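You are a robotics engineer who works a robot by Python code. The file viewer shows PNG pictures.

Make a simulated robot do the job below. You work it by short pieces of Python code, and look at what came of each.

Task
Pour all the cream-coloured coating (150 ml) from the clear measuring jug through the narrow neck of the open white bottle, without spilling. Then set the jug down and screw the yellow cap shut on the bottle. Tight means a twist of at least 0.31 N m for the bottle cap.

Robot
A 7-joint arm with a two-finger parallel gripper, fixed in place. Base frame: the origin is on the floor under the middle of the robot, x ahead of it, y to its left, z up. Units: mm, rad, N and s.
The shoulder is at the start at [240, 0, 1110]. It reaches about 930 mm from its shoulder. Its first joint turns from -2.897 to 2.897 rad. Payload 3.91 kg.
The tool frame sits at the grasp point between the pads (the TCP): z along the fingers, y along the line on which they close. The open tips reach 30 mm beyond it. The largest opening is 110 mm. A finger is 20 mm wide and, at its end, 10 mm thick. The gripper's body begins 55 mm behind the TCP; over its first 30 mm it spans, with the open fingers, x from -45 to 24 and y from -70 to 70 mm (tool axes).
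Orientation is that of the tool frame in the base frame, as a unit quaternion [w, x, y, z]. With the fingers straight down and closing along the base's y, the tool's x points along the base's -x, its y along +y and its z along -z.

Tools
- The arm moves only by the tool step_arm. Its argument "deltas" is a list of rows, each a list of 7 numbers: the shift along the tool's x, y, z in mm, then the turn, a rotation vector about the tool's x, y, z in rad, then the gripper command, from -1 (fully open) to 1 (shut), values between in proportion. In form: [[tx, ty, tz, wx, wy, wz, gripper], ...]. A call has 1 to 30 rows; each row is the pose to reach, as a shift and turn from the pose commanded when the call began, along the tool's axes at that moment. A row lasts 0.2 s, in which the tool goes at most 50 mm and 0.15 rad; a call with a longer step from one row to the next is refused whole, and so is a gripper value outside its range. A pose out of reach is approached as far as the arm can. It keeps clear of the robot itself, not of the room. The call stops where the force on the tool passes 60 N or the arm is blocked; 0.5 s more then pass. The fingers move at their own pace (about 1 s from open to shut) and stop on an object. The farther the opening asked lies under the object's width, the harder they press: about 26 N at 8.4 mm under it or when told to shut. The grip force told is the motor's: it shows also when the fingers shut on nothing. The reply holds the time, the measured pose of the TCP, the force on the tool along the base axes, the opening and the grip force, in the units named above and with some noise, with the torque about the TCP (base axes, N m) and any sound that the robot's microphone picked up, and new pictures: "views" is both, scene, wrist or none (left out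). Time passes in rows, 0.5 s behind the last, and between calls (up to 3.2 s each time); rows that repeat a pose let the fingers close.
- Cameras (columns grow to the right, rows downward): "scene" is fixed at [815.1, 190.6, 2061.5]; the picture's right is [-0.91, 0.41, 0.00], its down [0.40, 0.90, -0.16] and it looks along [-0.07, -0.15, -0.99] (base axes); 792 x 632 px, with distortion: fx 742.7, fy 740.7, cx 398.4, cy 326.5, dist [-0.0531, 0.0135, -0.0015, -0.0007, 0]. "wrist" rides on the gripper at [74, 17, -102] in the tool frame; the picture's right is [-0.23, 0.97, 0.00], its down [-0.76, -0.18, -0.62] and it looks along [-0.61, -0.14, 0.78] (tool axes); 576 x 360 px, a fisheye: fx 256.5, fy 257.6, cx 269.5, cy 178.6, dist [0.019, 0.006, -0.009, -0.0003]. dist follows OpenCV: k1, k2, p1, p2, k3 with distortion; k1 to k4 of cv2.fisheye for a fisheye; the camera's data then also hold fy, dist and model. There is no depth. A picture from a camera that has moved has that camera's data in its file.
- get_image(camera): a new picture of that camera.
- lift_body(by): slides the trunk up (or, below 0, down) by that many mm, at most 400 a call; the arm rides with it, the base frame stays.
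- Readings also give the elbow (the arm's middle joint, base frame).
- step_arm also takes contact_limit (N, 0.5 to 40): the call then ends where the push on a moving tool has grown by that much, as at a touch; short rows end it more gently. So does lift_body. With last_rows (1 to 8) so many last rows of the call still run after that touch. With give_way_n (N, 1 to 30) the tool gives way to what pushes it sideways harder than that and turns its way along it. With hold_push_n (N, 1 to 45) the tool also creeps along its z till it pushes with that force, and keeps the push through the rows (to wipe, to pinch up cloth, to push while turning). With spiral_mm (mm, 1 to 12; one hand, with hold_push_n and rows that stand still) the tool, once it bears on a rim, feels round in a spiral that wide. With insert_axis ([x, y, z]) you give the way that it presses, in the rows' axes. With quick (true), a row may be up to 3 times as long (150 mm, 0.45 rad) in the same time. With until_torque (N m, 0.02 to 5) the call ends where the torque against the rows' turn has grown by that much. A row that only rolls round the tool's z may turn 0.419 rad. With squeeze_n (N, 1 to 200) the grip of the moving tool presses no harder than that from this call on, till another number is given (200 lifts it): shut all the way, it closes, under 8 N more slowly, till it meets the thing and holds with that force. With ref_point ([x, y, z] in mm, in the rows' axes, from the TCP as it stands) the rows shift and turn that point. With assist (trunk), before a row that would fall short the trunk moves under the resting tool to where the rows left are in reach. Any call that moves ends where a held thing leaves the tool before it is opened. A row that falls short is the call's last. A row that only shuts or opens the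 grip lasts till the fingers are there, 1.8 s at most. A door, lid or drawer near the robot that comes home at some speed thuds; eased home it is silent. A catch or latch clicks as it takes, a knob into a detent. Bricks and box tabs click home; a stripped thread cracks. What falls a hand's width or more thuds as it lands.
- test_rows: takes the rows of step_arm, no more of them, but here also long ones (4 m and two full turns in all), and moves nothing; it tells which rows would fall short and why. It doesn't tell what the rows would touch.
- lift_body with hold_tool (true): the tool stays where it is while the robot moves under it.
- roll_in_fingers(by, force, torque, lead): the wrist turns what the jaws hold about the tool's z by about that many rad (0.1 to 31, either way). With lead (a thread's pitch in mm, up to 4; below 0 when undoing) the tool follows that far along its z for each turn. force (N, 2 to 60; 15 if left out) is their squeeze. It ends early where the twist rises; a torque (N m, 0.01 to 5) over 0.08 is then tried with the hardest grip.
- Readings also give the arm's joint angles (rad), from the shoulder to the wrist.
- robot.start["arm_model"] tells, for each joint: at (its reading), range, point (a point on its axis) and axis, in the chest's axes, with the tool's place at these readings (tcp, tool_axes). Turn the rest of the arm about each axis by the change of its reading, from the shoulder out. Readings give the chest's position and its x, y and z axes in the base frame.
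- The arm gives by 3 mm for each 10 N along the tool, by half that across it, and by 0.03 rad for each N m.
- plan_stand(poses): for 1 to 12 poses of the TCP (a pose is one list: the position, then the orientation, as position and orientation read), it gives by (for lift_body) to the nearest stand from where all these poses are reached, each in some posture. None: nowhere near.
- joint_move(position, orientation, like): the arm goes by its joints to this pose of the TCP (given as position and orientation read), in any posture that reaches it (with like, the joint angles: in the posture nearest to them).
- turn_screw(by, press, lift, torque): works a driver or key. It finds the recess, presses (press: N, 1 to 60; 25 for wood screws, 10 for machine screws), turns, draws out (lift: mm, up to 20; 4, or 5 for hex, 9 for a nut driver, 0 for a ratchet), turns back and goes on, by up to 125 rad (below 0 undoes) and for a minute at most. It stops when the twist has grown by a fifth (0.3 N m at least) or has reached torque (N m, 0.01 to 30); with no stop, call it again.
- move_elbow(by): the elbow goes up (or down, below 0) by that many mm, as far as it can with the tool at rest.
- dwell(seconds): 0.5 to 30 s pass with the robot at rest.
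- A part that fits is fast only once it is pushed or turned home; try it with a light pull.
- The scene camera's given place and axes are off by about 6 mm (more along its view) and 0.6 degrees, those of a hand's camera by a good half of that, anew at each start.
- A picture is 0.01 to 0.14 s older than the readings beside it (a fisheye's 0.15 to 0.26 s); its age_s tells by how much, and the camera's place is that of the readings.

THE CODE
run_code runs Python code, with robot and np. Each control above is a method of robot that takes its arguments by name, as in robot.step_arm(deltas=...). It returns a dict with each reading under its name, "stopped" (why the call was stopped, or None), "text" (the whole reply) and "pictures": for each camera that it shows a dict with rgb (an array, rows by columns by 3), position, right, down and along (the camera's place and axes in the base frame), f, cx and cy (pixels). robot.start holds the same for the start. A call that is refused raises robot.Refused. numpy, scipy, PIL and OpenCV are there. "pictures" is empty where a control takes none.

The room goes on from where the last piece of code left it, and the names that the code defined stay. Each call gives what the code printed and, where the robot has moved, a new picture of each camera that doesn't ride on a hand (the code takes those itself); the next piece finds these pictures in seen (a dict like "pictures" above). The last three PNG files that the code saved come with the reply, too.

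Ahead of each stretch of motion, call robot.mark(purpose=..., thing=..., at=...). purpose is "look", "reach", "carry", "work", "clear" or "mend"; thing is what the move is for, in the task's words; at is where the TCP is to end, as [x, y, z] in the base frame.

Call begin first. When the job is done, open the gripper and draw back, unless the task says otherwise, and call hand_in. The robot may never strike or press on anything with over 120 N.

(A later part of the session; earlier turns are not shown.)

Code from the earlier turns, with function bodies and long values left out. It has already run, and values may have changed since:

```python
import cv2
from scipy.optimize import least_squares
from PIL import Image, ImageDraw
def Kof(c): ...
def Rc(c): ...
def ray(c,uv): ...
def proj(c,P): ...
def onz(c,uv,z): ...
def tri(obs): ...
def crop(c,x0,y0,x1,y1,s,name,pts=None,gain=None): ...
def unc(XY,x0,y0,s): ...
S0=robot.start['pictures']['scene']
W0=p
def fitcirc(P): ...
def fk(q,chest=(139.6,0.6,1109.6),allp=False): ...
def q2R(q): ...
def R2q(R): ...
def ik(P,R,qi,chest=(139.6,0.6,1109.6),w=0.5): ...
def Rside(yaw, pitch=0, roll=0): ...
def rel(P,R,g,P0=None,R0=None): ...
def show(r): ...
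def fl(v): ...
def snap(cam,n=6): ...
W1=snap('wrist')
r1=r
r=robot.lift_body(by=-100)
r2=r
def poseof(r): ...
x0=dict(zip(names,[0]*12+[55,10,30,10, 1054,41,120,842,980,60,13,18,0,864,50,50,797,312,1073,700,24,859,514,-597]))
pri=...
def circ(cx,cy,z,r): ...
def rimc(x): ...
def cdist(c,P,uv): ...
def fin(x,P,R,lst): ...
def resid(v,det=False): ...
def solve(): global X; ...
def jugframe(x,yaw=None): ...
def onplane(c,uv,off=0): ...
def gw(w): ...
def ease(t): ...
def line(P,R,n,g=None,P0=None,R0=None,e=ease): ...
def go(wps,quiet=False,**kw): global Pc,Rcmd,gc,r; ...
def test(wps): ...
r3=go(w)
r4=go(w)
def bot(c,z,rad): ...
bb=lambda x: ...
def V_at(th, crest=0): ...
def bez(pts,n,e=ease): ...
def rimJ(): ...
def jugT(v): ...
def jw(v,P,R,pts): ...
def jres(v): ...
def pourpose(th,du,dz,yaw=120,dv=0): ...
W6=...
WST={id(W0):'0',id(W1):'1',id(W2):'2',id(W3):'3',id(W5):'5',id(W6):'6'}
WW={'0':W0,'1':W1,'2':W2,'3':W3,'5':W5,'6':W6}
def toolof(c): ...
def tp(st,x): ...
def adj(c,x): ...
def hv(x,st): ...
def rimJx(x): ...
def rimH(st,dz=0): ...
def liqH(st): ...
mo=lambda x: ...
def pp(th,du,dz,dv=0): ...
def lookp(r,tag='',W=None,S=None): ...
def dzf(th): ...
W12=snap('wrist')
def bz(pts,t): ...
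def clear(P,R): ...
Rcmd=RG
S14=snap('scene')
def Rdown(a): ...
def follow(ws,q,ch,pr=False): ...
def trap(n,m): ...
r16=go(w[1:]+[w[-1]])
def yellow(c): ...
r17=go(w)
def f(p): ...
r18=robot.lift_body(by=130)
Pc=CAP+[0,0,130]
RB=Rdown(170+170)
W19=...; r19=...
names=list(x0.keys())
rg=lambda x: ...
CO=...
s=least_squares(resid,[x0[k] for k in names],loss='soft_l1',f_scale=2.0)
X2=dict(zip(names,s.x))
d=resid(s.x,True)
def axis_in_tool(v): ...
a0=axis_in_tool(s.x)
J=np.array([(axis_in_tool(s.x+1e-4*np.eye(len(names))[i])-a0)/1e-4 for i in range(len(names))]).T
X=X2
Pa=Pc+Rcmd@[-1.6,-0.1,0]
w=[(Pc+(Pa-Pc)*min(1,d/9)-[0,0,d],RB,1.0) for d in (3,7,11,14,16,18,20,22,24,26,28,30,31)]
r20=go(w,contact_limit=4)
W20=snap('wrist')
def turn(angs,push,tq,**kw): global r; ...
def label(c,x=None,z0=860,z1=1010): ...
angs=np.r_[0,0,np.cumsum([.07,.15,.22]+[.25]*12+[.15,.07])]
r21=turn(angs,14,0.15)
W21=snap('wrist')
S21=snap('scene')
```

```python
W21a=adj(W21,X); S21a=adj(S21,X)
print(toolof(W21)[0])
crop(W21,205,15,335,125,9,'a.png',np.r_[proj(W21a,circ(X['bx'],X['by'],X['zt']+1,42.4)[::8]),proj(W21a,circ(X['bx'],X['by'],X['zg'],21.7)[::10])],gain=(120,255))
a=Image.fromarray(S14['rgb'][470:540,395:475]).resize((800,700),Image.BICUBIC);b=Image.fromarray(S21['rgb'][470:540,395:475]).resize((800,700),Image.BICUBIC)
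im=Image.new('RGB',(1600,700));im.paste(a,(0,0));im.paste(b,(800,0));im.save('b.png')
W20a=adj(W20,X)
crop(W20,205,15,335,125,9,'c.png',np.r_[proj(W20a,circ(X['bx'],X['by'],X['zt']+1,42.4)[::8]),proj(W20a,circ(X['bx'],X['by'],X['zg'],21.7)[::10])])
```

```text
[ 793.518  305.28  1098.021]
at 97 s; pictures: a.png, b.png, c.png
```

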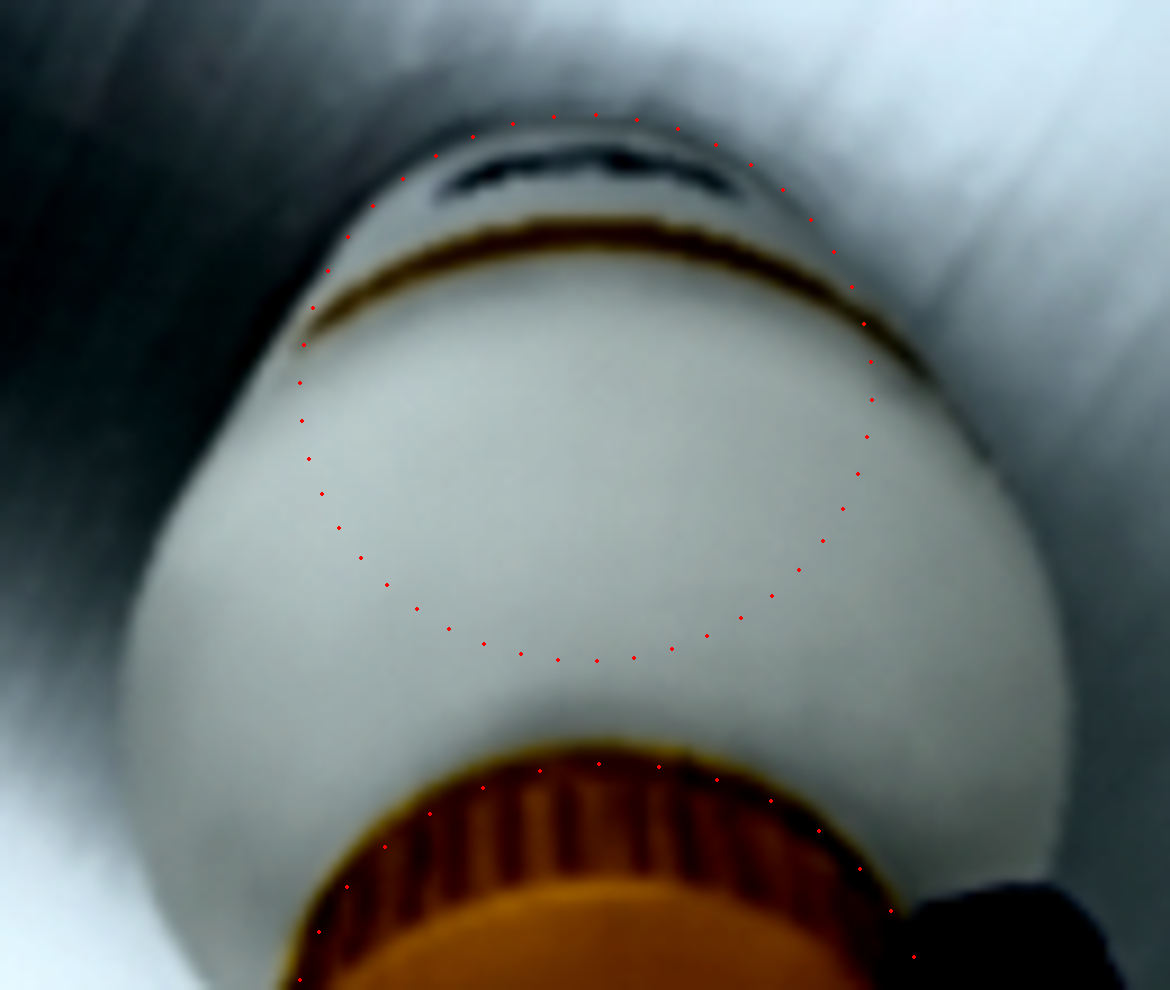

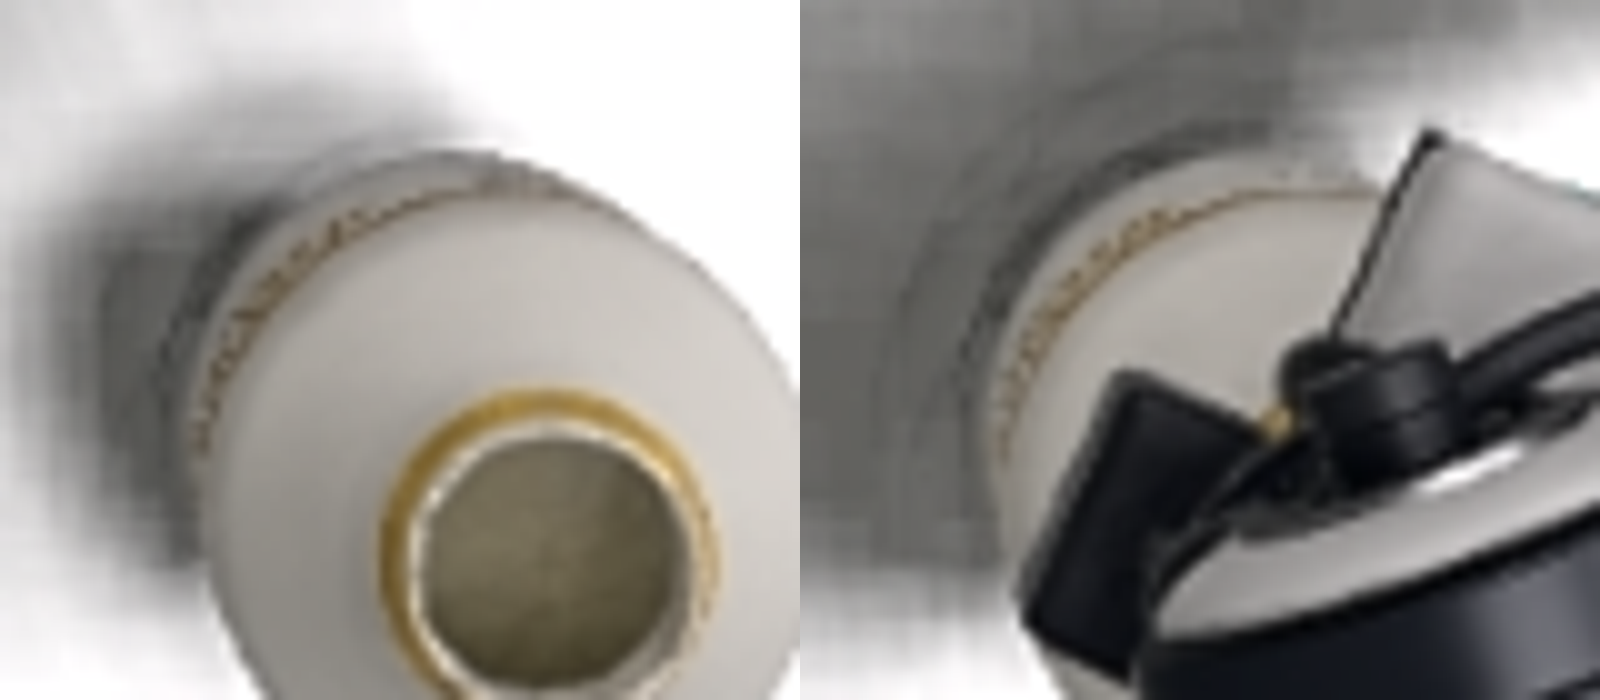

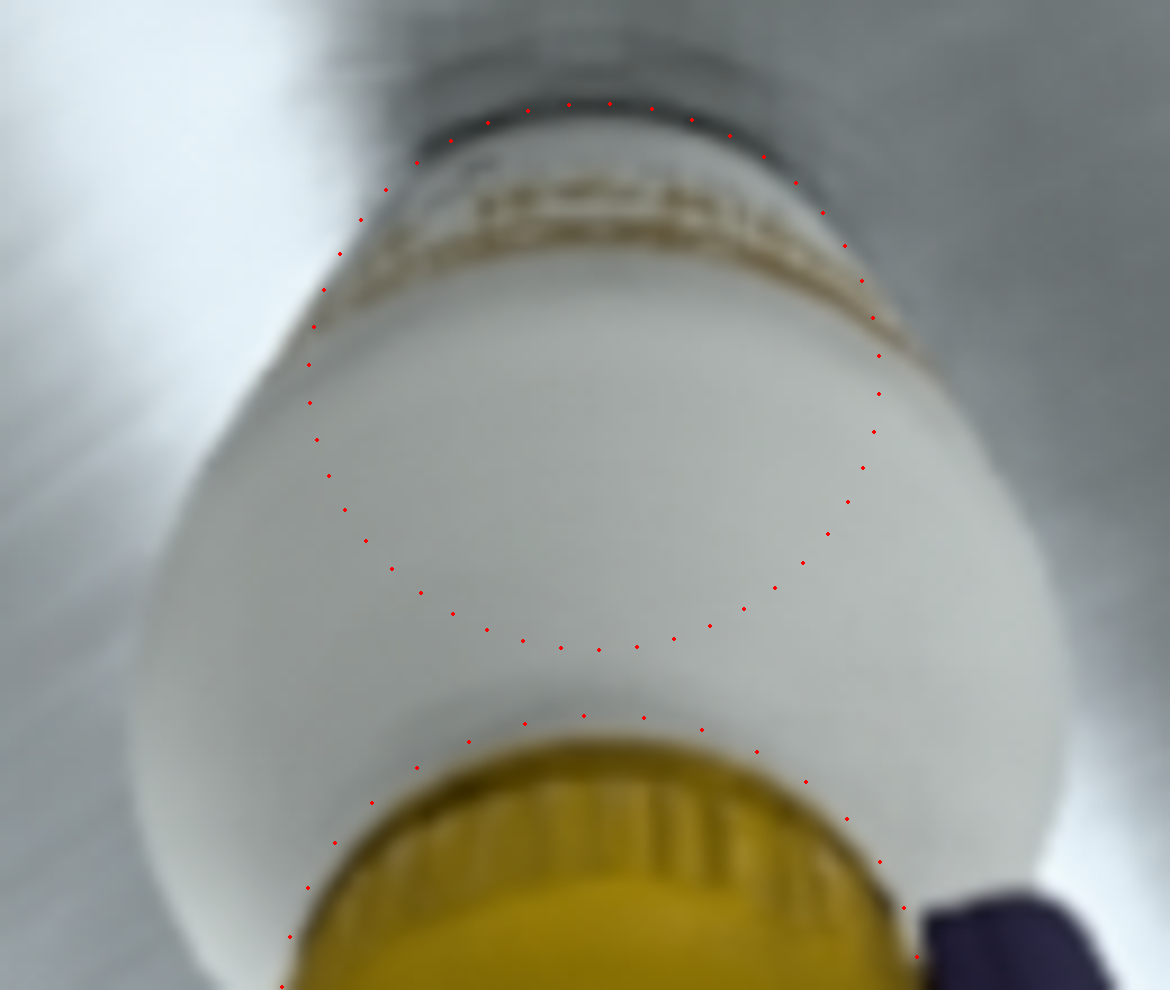

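```python
def turn2(angs,push,tq,shift=(0,0,0),nshift=3):
    global r
    R=q2R(r['orientation']); sh=R.T@np.array(shift,float); sh[2]=0
    rows=[fl(np.r_[sh*min(1,(k+1)/nshift),0,0,a,1.0]) for k,a in enumerate(angs)]
    r=robot.step_arm(deltas=rows,hold_push_n=push,until_torque=tq); print(r['text'])
    R=q2R(r['orientation']); print('azimuth',np.degrees(np.arctan2(R[1,0],R[0,0])).round(1),'tilt',np.degrees(np.arccos(-R[2,2])).round(2))
    return r
r=r21
angs=np.cumsum([.04,.08]+[.11]*15)
r22=turn2(angs,22,0.13,(2.0,-0.7,0))
W22=snap('wrist'); S22=snap('scene'); print(toolof(W22)[0])
crop(W22,200,10,350,200,6,'a.png',gain=(10,240))
Image.fromarray(np.vstack([label(c) for c in (W1,W21,W22)])).resize((1440,600)).save('b.png')
```

```text
time_s: 99.0
position: [795.7, 305.1, 1096.7]
orientation: [0.004, 0.711, 0.703, 0.004]
force: [1.1, -0.7, 2.3]
wrist_torque: [-0.01, -0.02, -0.05]
opening: 42.2
grasp_force: 25.7
joint angles: [-1.051, 1.686, 1.302, 1.101, -1.552, -1.852, 1.517]
elbow: [447.7, 293.7, 1199.3]
joints allow a turn about the tool's z of: [1.396, -4.538]
trunk travel left (down, up): [-664.0, 18.0]
chest position: [139.2, -0.2, 1148.9]
chest axes: [[1.0, 0.0, 0.0005], [0.0, 1.0, 0.0003], [-0.0005, -0.0003, 1.0]]
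stopped in row 9: the torque grew by the amount asked; the commanded pose is now the measured one
azimuth 89.4 tilt 0.65
[ 795.173  304.482 1097.482]
at 99 s; pictures: scene, a.png, b.png
```

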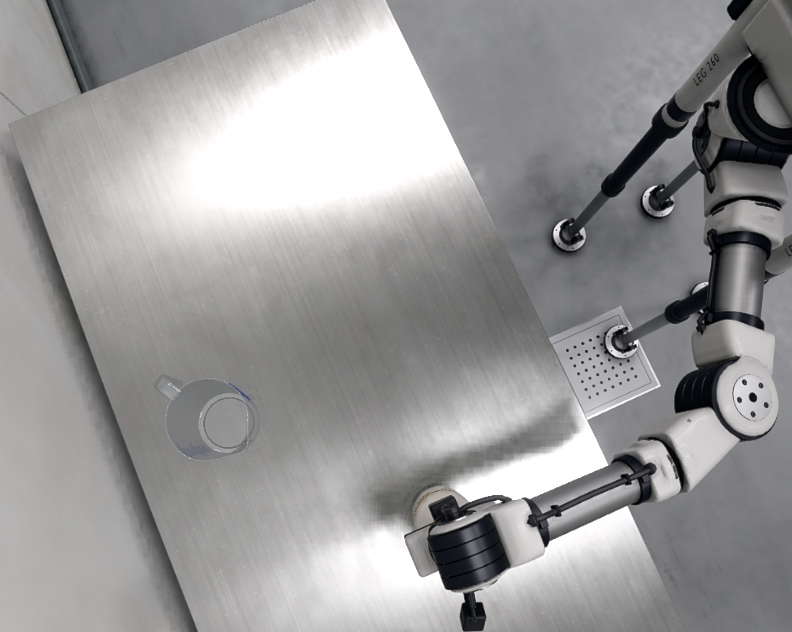

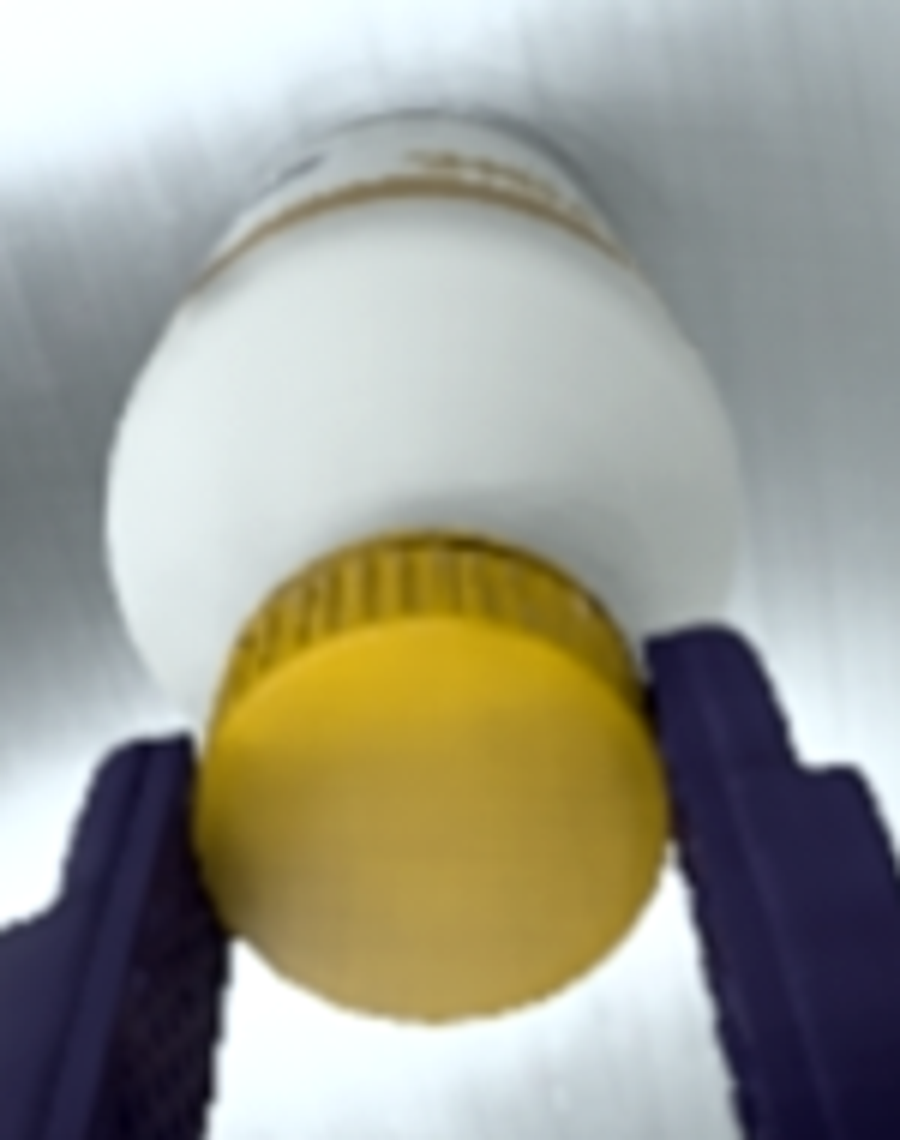

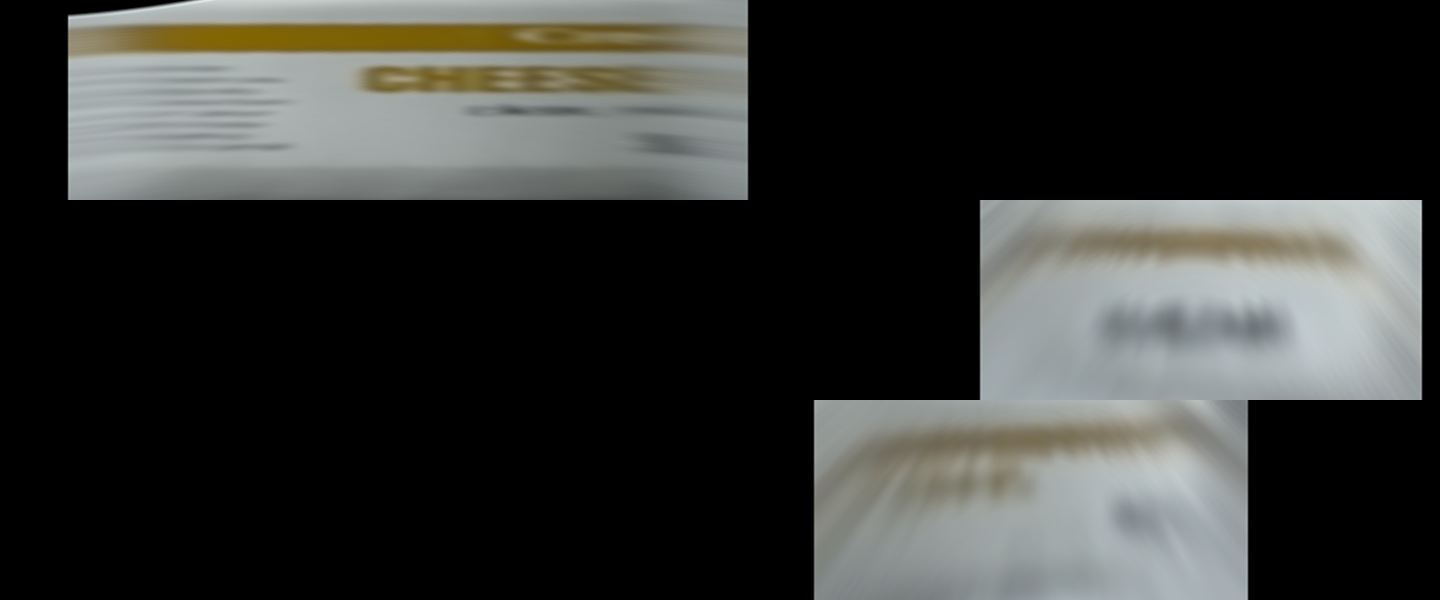

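```python
Rn=q2R(r22['orientation']); lev=Rn.T@np.cross(Rn[:,2],[0,0,-1.]); print(np.degrees(lev))
angs=np.r_[[0]*5,np.cumsum([.02]+[.04]*15)]
rows=[fl(np.r_[0,0,0,lev[:2]*min(1,(k+1)/3),a,1.0]) for k,a in enumerate(angs)]
r23=r=robot.step_arm(deltas=rows,hold_push_n=30,until_torque=0.47); print(r['text'])
R=q2R(r['orientation']); print('azimuth',np.degrees(np.arctan2(R[1,0],R[0,0])).round(1),'tilt',np.degrees(np.arccos(-R[2,2])).round(2))
W23=snap('wrist'); S23=snap('scene'); print(toolof(W23)[0])
crop(W23,200,10,350,200,6,'a.png',gain=(10,240))
Image.fromarray(np.vstack([label(c) for c in (W1,W21,W22,W23)])).resize((1440,800)).save('b.png')
```

```text
[ 0.648 -0.004  0.   ]
time_s: 103.5
position: [793.7, 306.0, 1096.4]
orientation: [-0.004, 0.887, 0.462, 0.005]
force: [0.3, 0.6, 29.1]
wrist_torque: [0.0, 0.01, 0.43]
opening: 42.1
grasp_force: 25.2
joint angles: [-1.044, 1.669, 1.283, 1.1, -1.518, -1.868, 2.119]
elbow: [444.6, 291.9, 1192.7]
joints allow a turn about the tool's z of: [0.873, -5.061]
trunk travel left (down, up): [-664.0, 18.0]
chest position: [139.1, -0.3, 1150.0]
chest axes: [[1.0, 0.0, 0.0024], [0.0, 1.0, 0.001], [-0.0024, -0.001, 1.0]]
azimuth 55.0 tilt 0.73
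[ 793.403  304.5   1096.534]
at 103 s; pictures: scene, a.png, b.png
```

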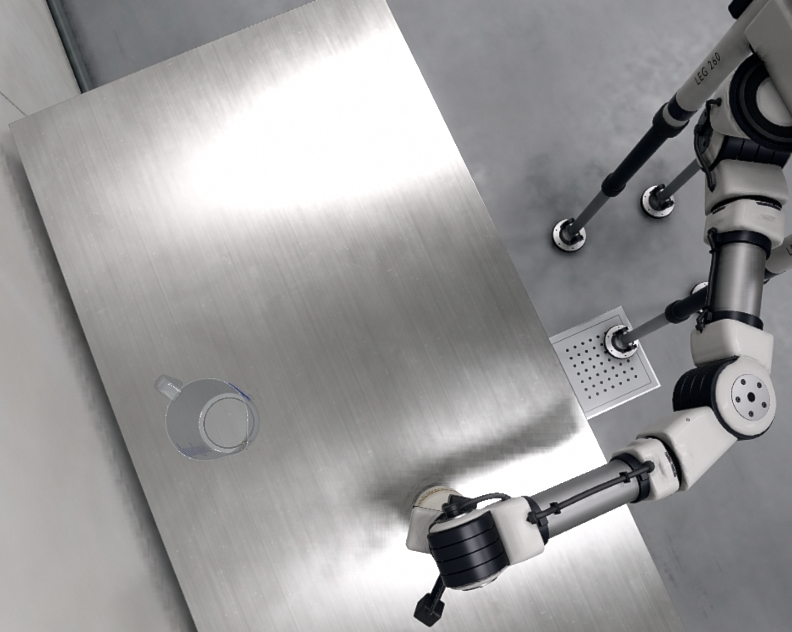

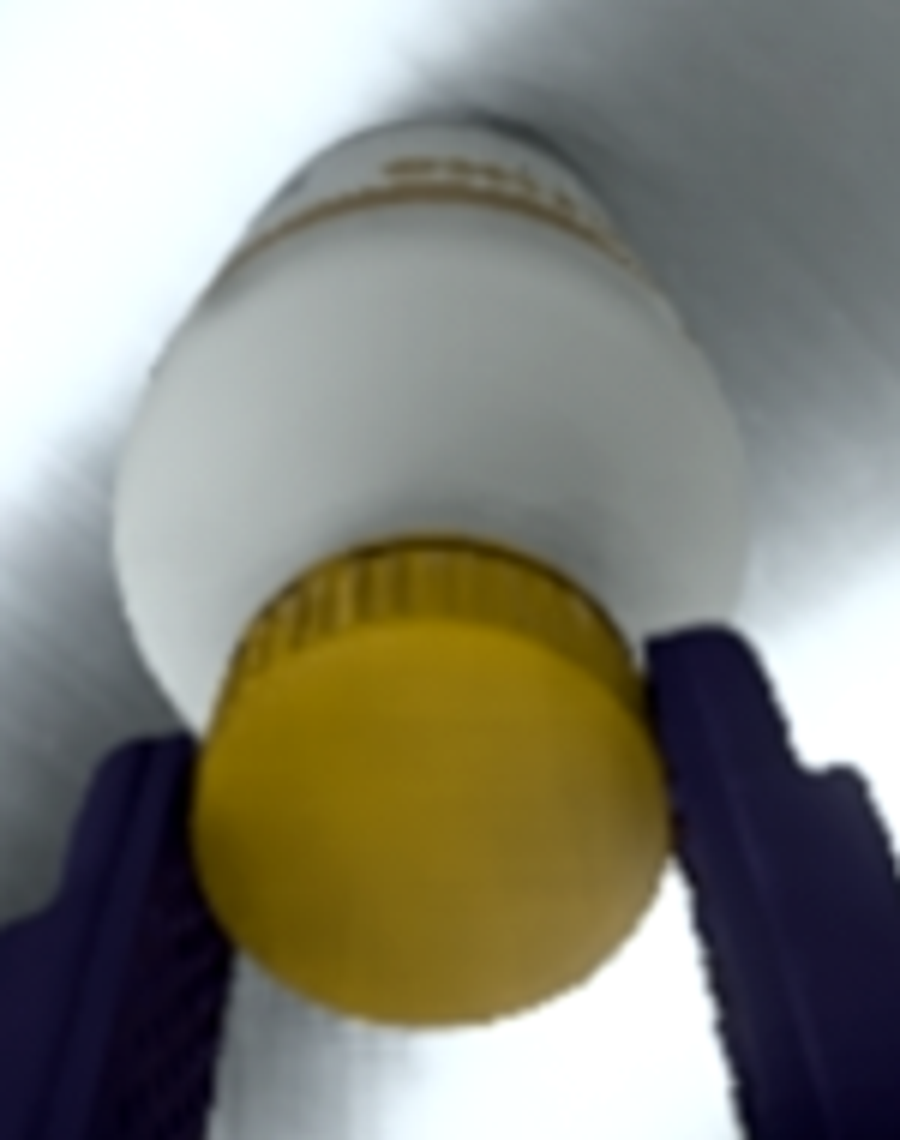

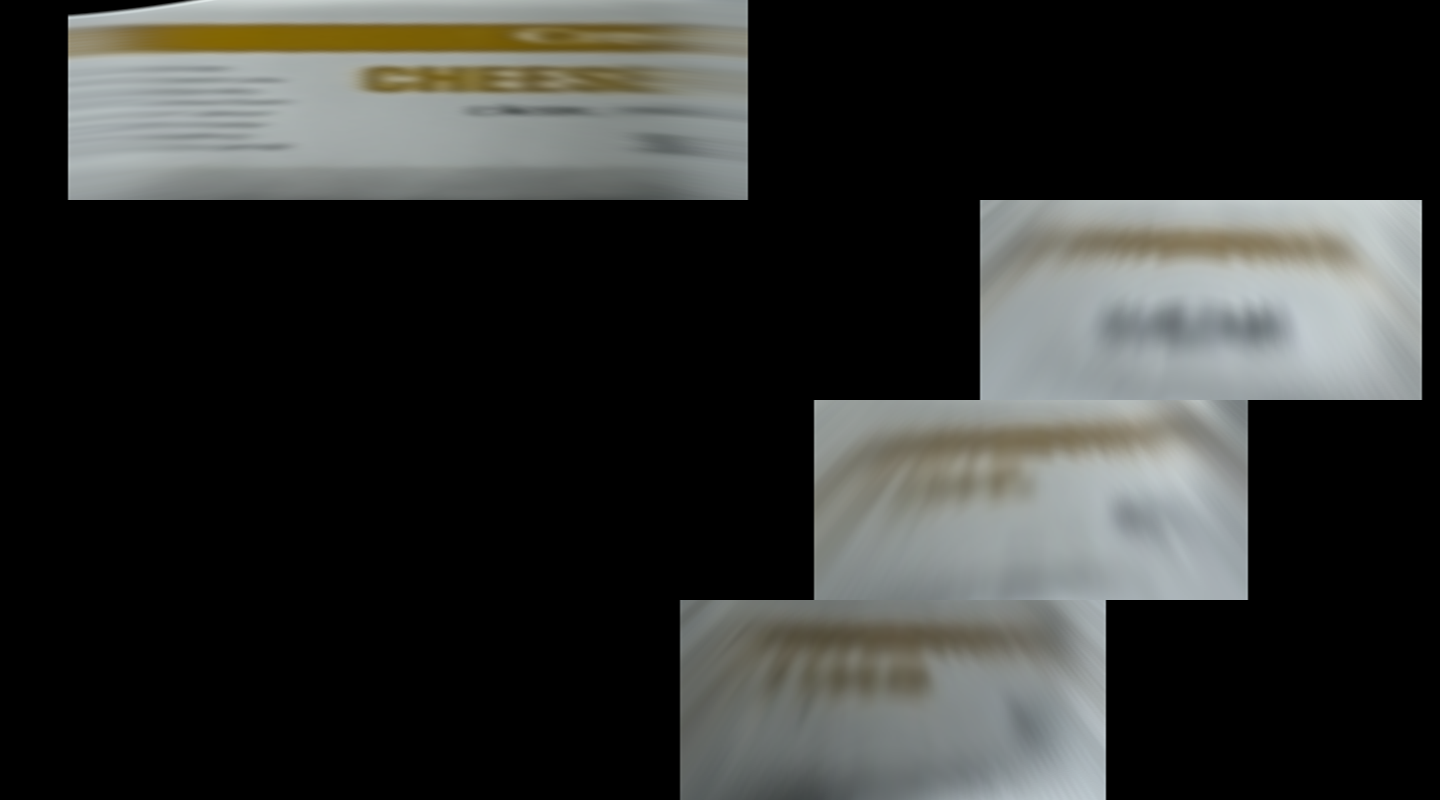

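```python
tq=[]
for i in range(4):
    d=robot.dwell(seconds=0.5); tq.append(d['wrist_torque']); print(d['wrist_torque'],d.get('mean force'),d['position'])
print(np.mean(tq,0))
free=[x['wrist_torque'][2] for x in (r1,r2,r3,r4,r16,r17,r18,r19,r20)]; print('unloaded z torque',np.mean(free),np.std(free))
```

```text
[0.02, 0.0, 0.27] [1.1, 1.11, 28.82] [793.7, 305.8, 1096.4]
[0.04, 0.03, 0.28] [2.12, 1.93, 29.2] [793.7, 305.8, 1096.3]
[0.03, -0.03, 0.25] [1.71, 1.8, 29.05] [793.7, 305.8, 1096.3]
[0.02, 0.02, 0.18] [1.09, 1.82, 28.87] [793.8, 305.9, 1096.3]
[0.028 0.005 0.245]
unloaded z torque -0.002222222222222221 0.021998877636914813
at 105 s; pictures: scene
```

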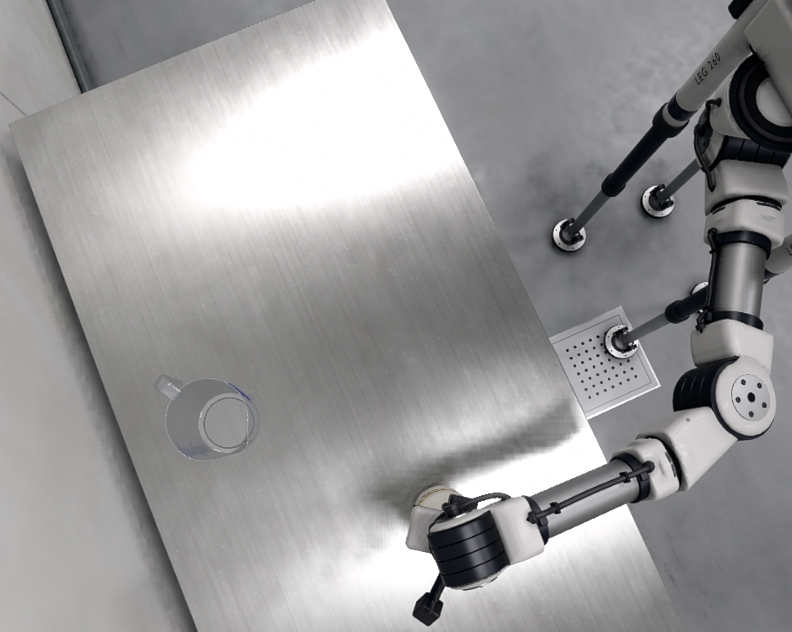

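```python
Rn=q2R(r23['orientation'])
go_=gw(76)
rows=[[0,0,-2.5,0,0,0,1.0],[0,0,-5,0,0,0,1.0],[0,0,-6.5,0,0,0,1.0],[0,0,-6.5,0,0,0,go_]]
sp=trap(13,4)
for s_ in sp:
    dP=bz([[0,0,0],[0,0,70],[-30,-30,95],[-110,-110,100]],s_)
    rows.append(fl(np.r_[Rn.T@dP+[0,0,-6.5],0,0,0,go_]))
print(np.array(rows)[:,:3].round())
t=robot.test_rows(deltas=rows); print(t['text'])
if 'every row' in t['text']:
    robot.mark(purpose='clear',thing='capped white bottle',at=[684,196,1196])
    r24=robot.step_arm(deltas=rows); print(r24['text'])
    W24=snap('wrist');S24=snap('scene')
    crop(W24,0,0,576,360,2,'a.png')
    a=Image.fromarray(S14['rgb'][465:570,395:500]).resize((840,840),Image.BICUBIC);b=Image.fromarray(S24['rgb'][465:570,395:500]).resize((840,840),Image.BICUBIC)
    im=Image.new('RGB',(1680,840));im.paste(a,(0,0));im.paste(b,(840,0));im.save('b.png')
    Image.fromarray(np.vstack([label(c) for c in (W0,W1,W6,W24)])).resize((1440,800)).save('c.png')
```

```text
[[   0.    0.   -2.]
 [   0.    0.   -5.]
 [   0.    0.   -6.]
 [   0.    0.   -6.]
 [   0.   -0.   -9.]
 [  -0.   -0.  -18.]
 [  -2.   -0.  -31.]
 [  -6.   -1.  -47.]
 [ -14.   -3.  -63.]
 [ -26.   -5.  -76.]
 [ -42.   -8.  -86.]
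 [ -63.  -12.  -95.]
 [ -88.  -16. -101.]
 [-113.  -21. -105.]
 [-134.  -24. -107.]
 [-147.  -27. -108.]
 [-152.  -27. -108.]]
every row is in reach
time_s: 109.8
position: [684.4, 198.1, 1189.7]
orientation: [-0.004, 0.891, 0.453, -0.001]
force: [-0.7, 0.0, 0.2]
wrist_torque: [0.02, 0.0, 0.01]
opening: 76.6
grasp_force: 0.0
joint angles: [-1.295, 1.902, 1.239, 1.632, -1.934, -1.869, 1.754]
elbow: [364.2, 314.0, 1277.9]
joints allow a turn about the tool's z of: [1.222, -1.047]
trunk travel left (down, up): [-664.0, 18.0]
chest position: [141.1, -0.8, 1149.2]
chest axes: [[1.0, 0.0, 0.0001], [0.0, 1.0, 0.0], [-0.0001, 0.0, 1.0]]
at 110 s; pictures: scene, a.png, b.png, c.png
```

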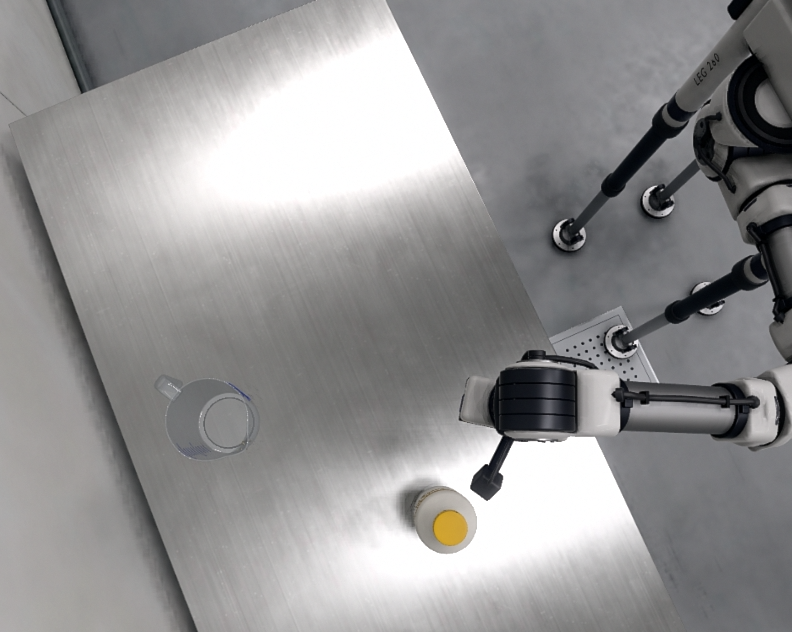

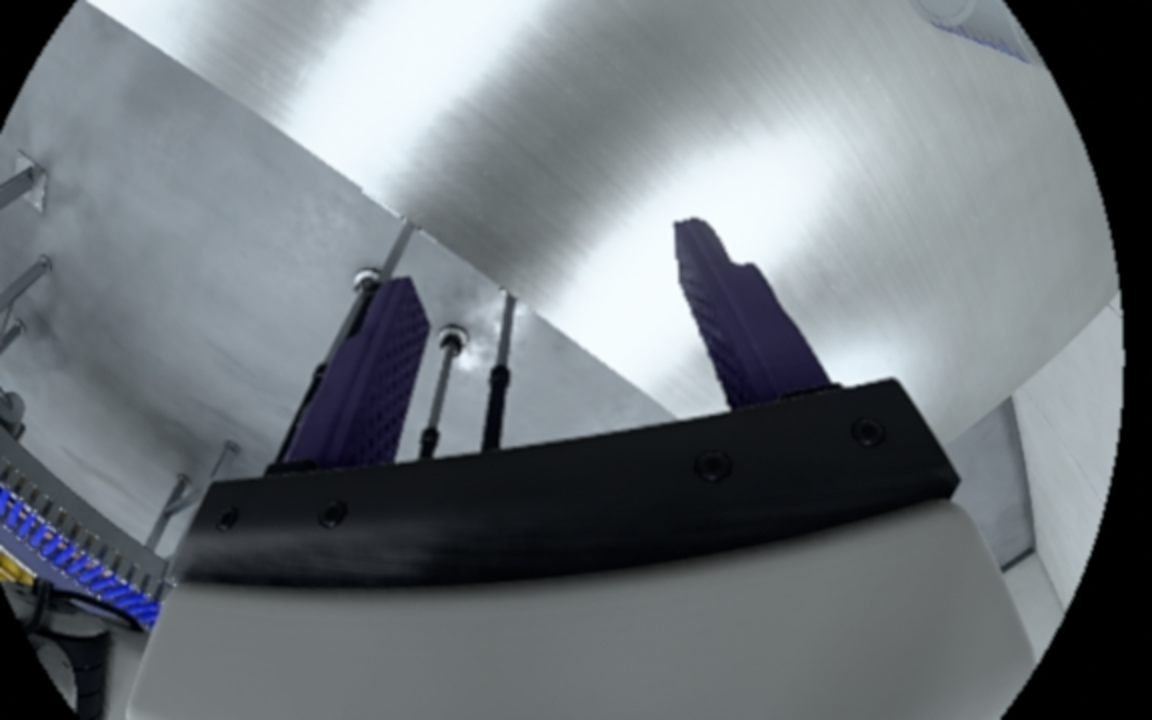

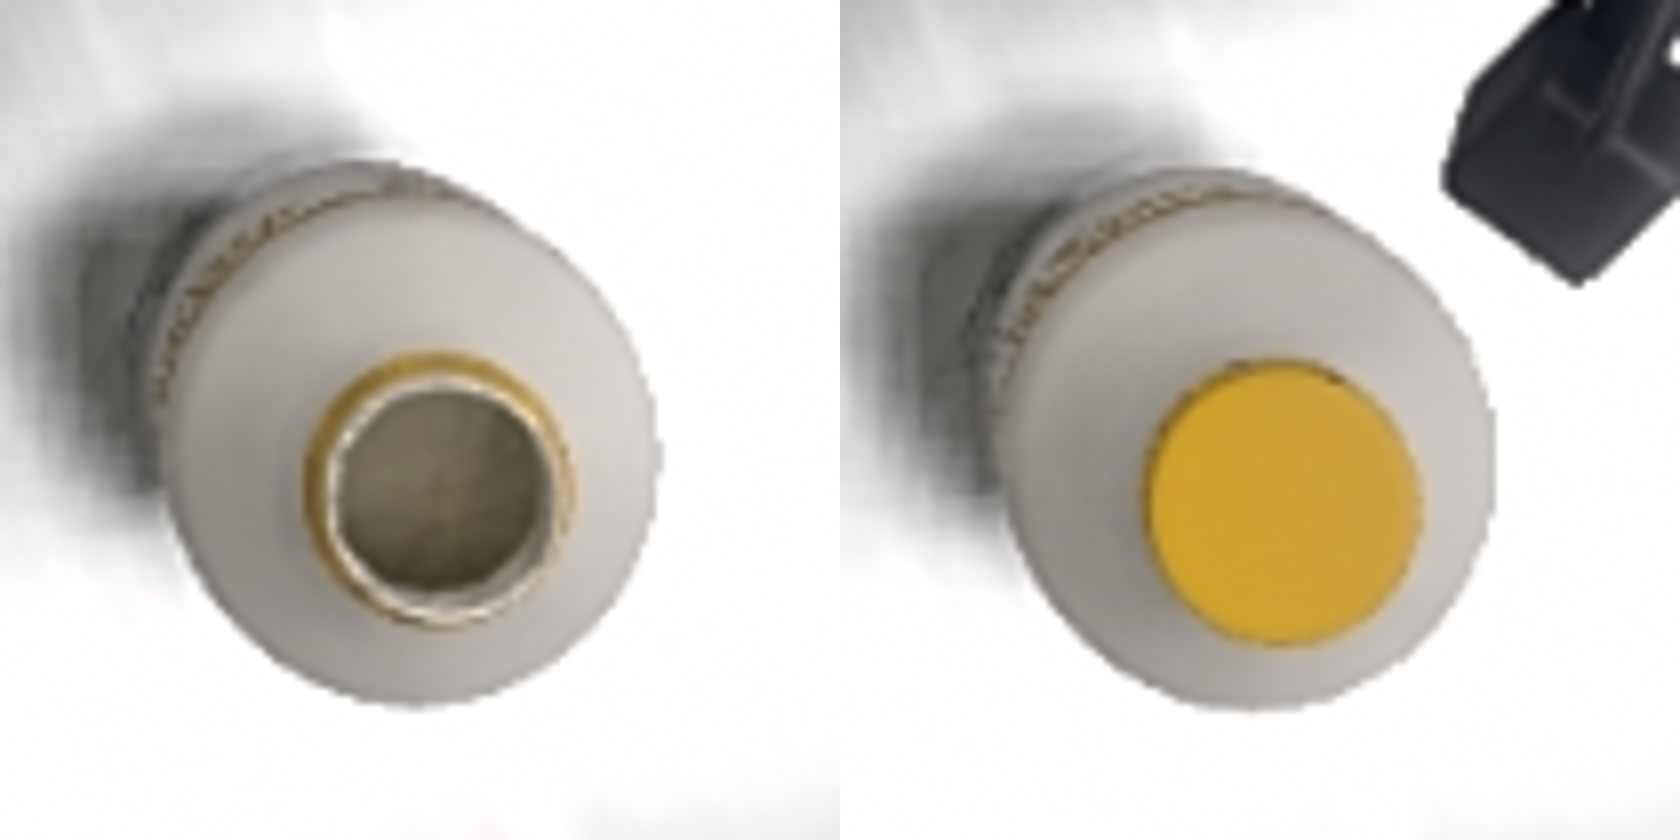

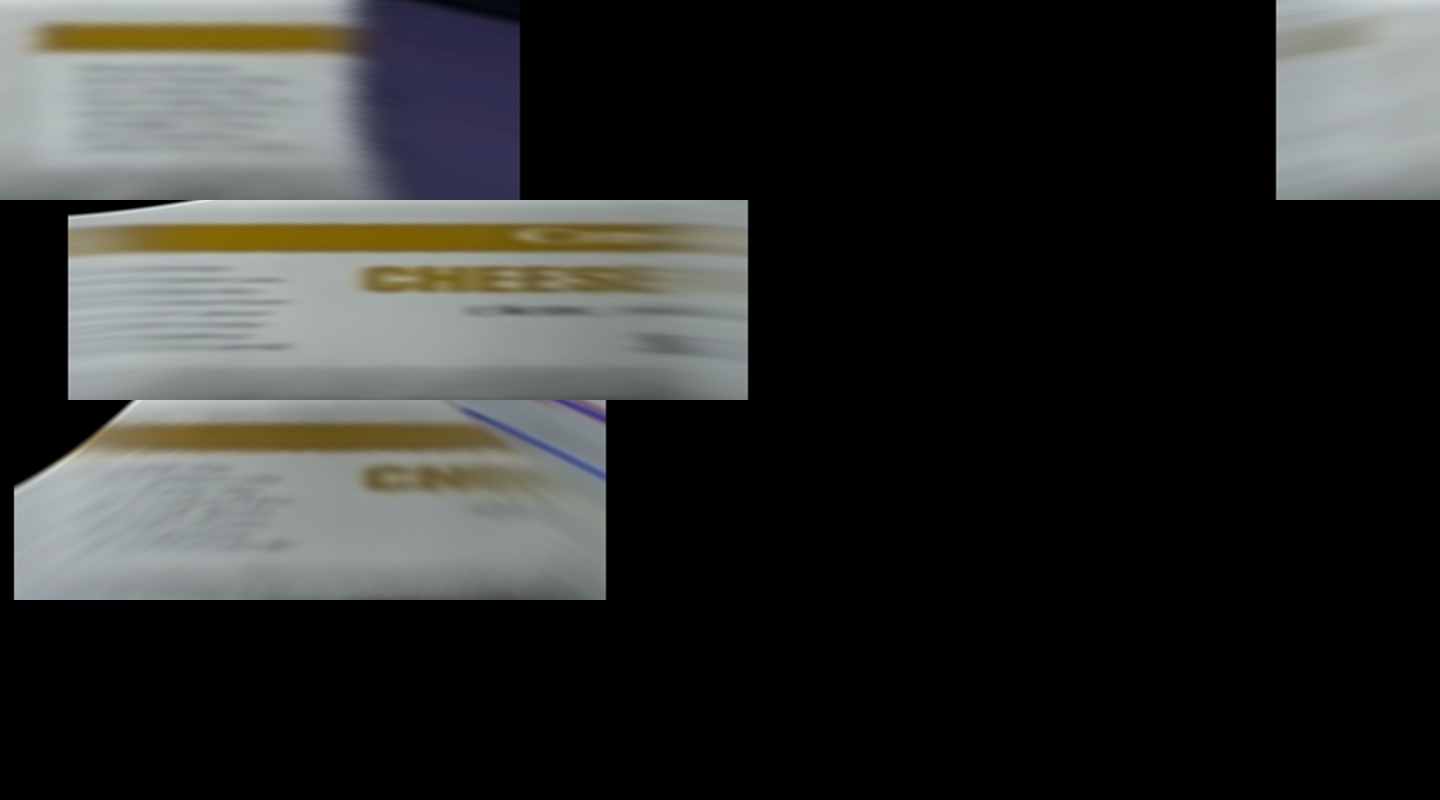

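```python
def lab2(c,dx=0,dy=0):
    ca=adj(c,X); az=np.radians(np.arange(-130,30,.5)); zs=np.arange(1005,850,-1.)
    A,Z=np.meshgrid(az,zs); Q=np.stack([X['bx']+dx+43*np.cos(A),X['by']+dy+43*np.sin(A),Z],-1).reshape(-1,3)
    uv=proj(ca,Q).reshape(*A.shape,2).astype(np.float32)
    return cv2.remap(c['rgb'],uv[...,0],uv[...,1],cv2.INTER_CUBIC)
A_,B_=lab2(S14),lab2(S24,0.8,1.2)
Image.fromarray(np.vstack([A_,B_])).resize((1280,930),Image.BICUBIC).save('a.png')
def prof(I):
    I=I.astype(float); y=(I[...,0]-I[...,2])[10:110].mean(0); return y-cv2.GaussianBlur(y[None],(0,0),25)[0]
pa,pb=prof(A_),prof(B_)
cc=[(np.corrcoef(pa[s:300],pb[:300-s])[0,1],s/2) for s in range(0,100)]
print(sorted(cc,reverse=True)[:6])
crop(S24,130,280,560,620,3,'b.png')
```

```text
[(np.float64(0.529031652054523), 27.5), (np.float64(0.5279275163585185), 28.0), (np.float64(0.5242310290566777), 27.0), (np.float64(0.5217678209230882), 28.5), (np.float64(0.5127745210343962), 26.5), (np.float64(0.5111353647901706), 29.0)]
at 110 s; pictures: a.png, b.png
```

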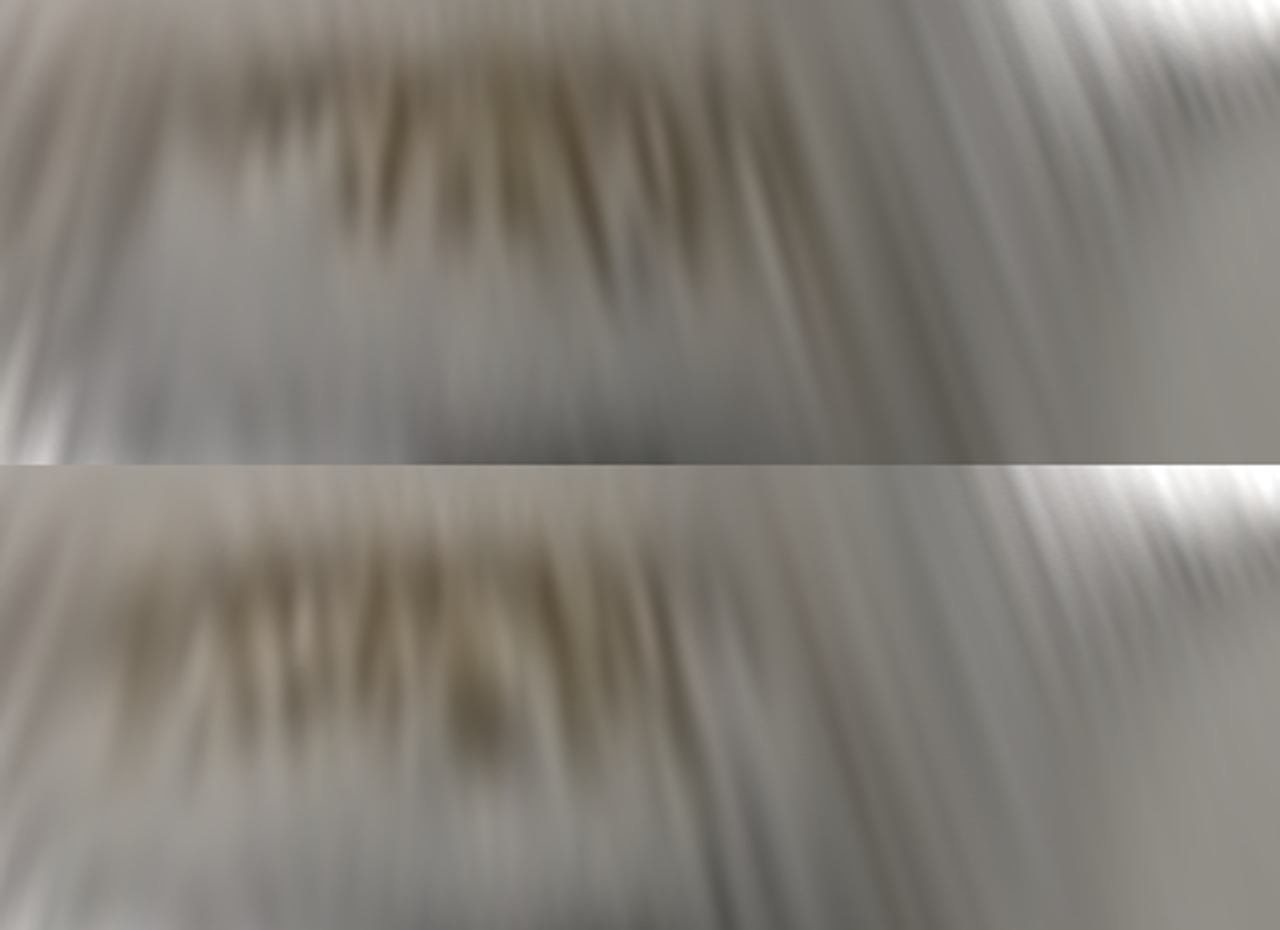

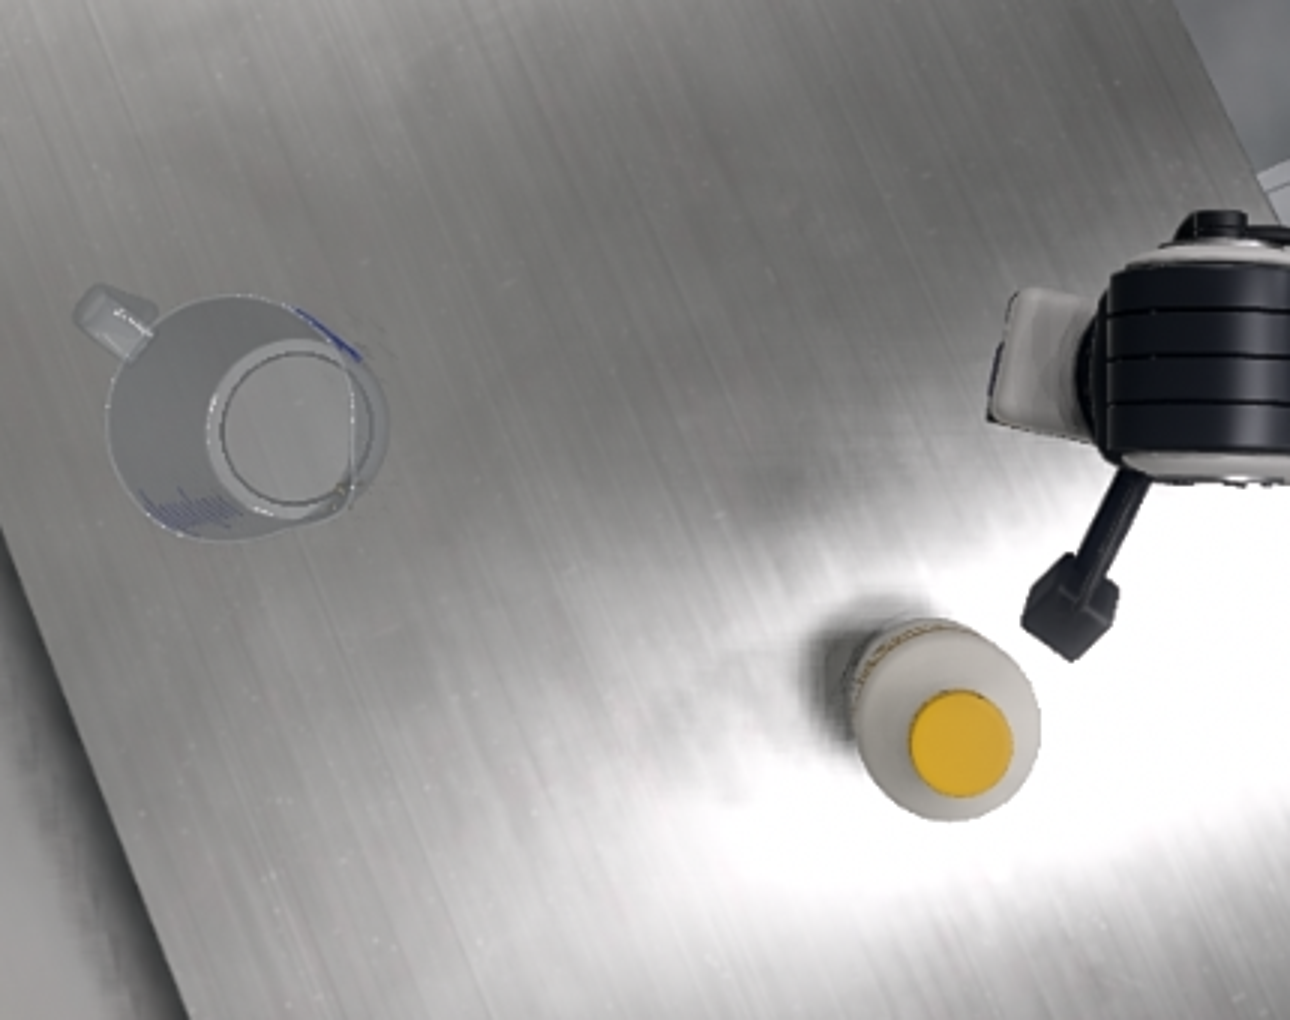

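Request:
hand_in()

```text
Handed in.
```

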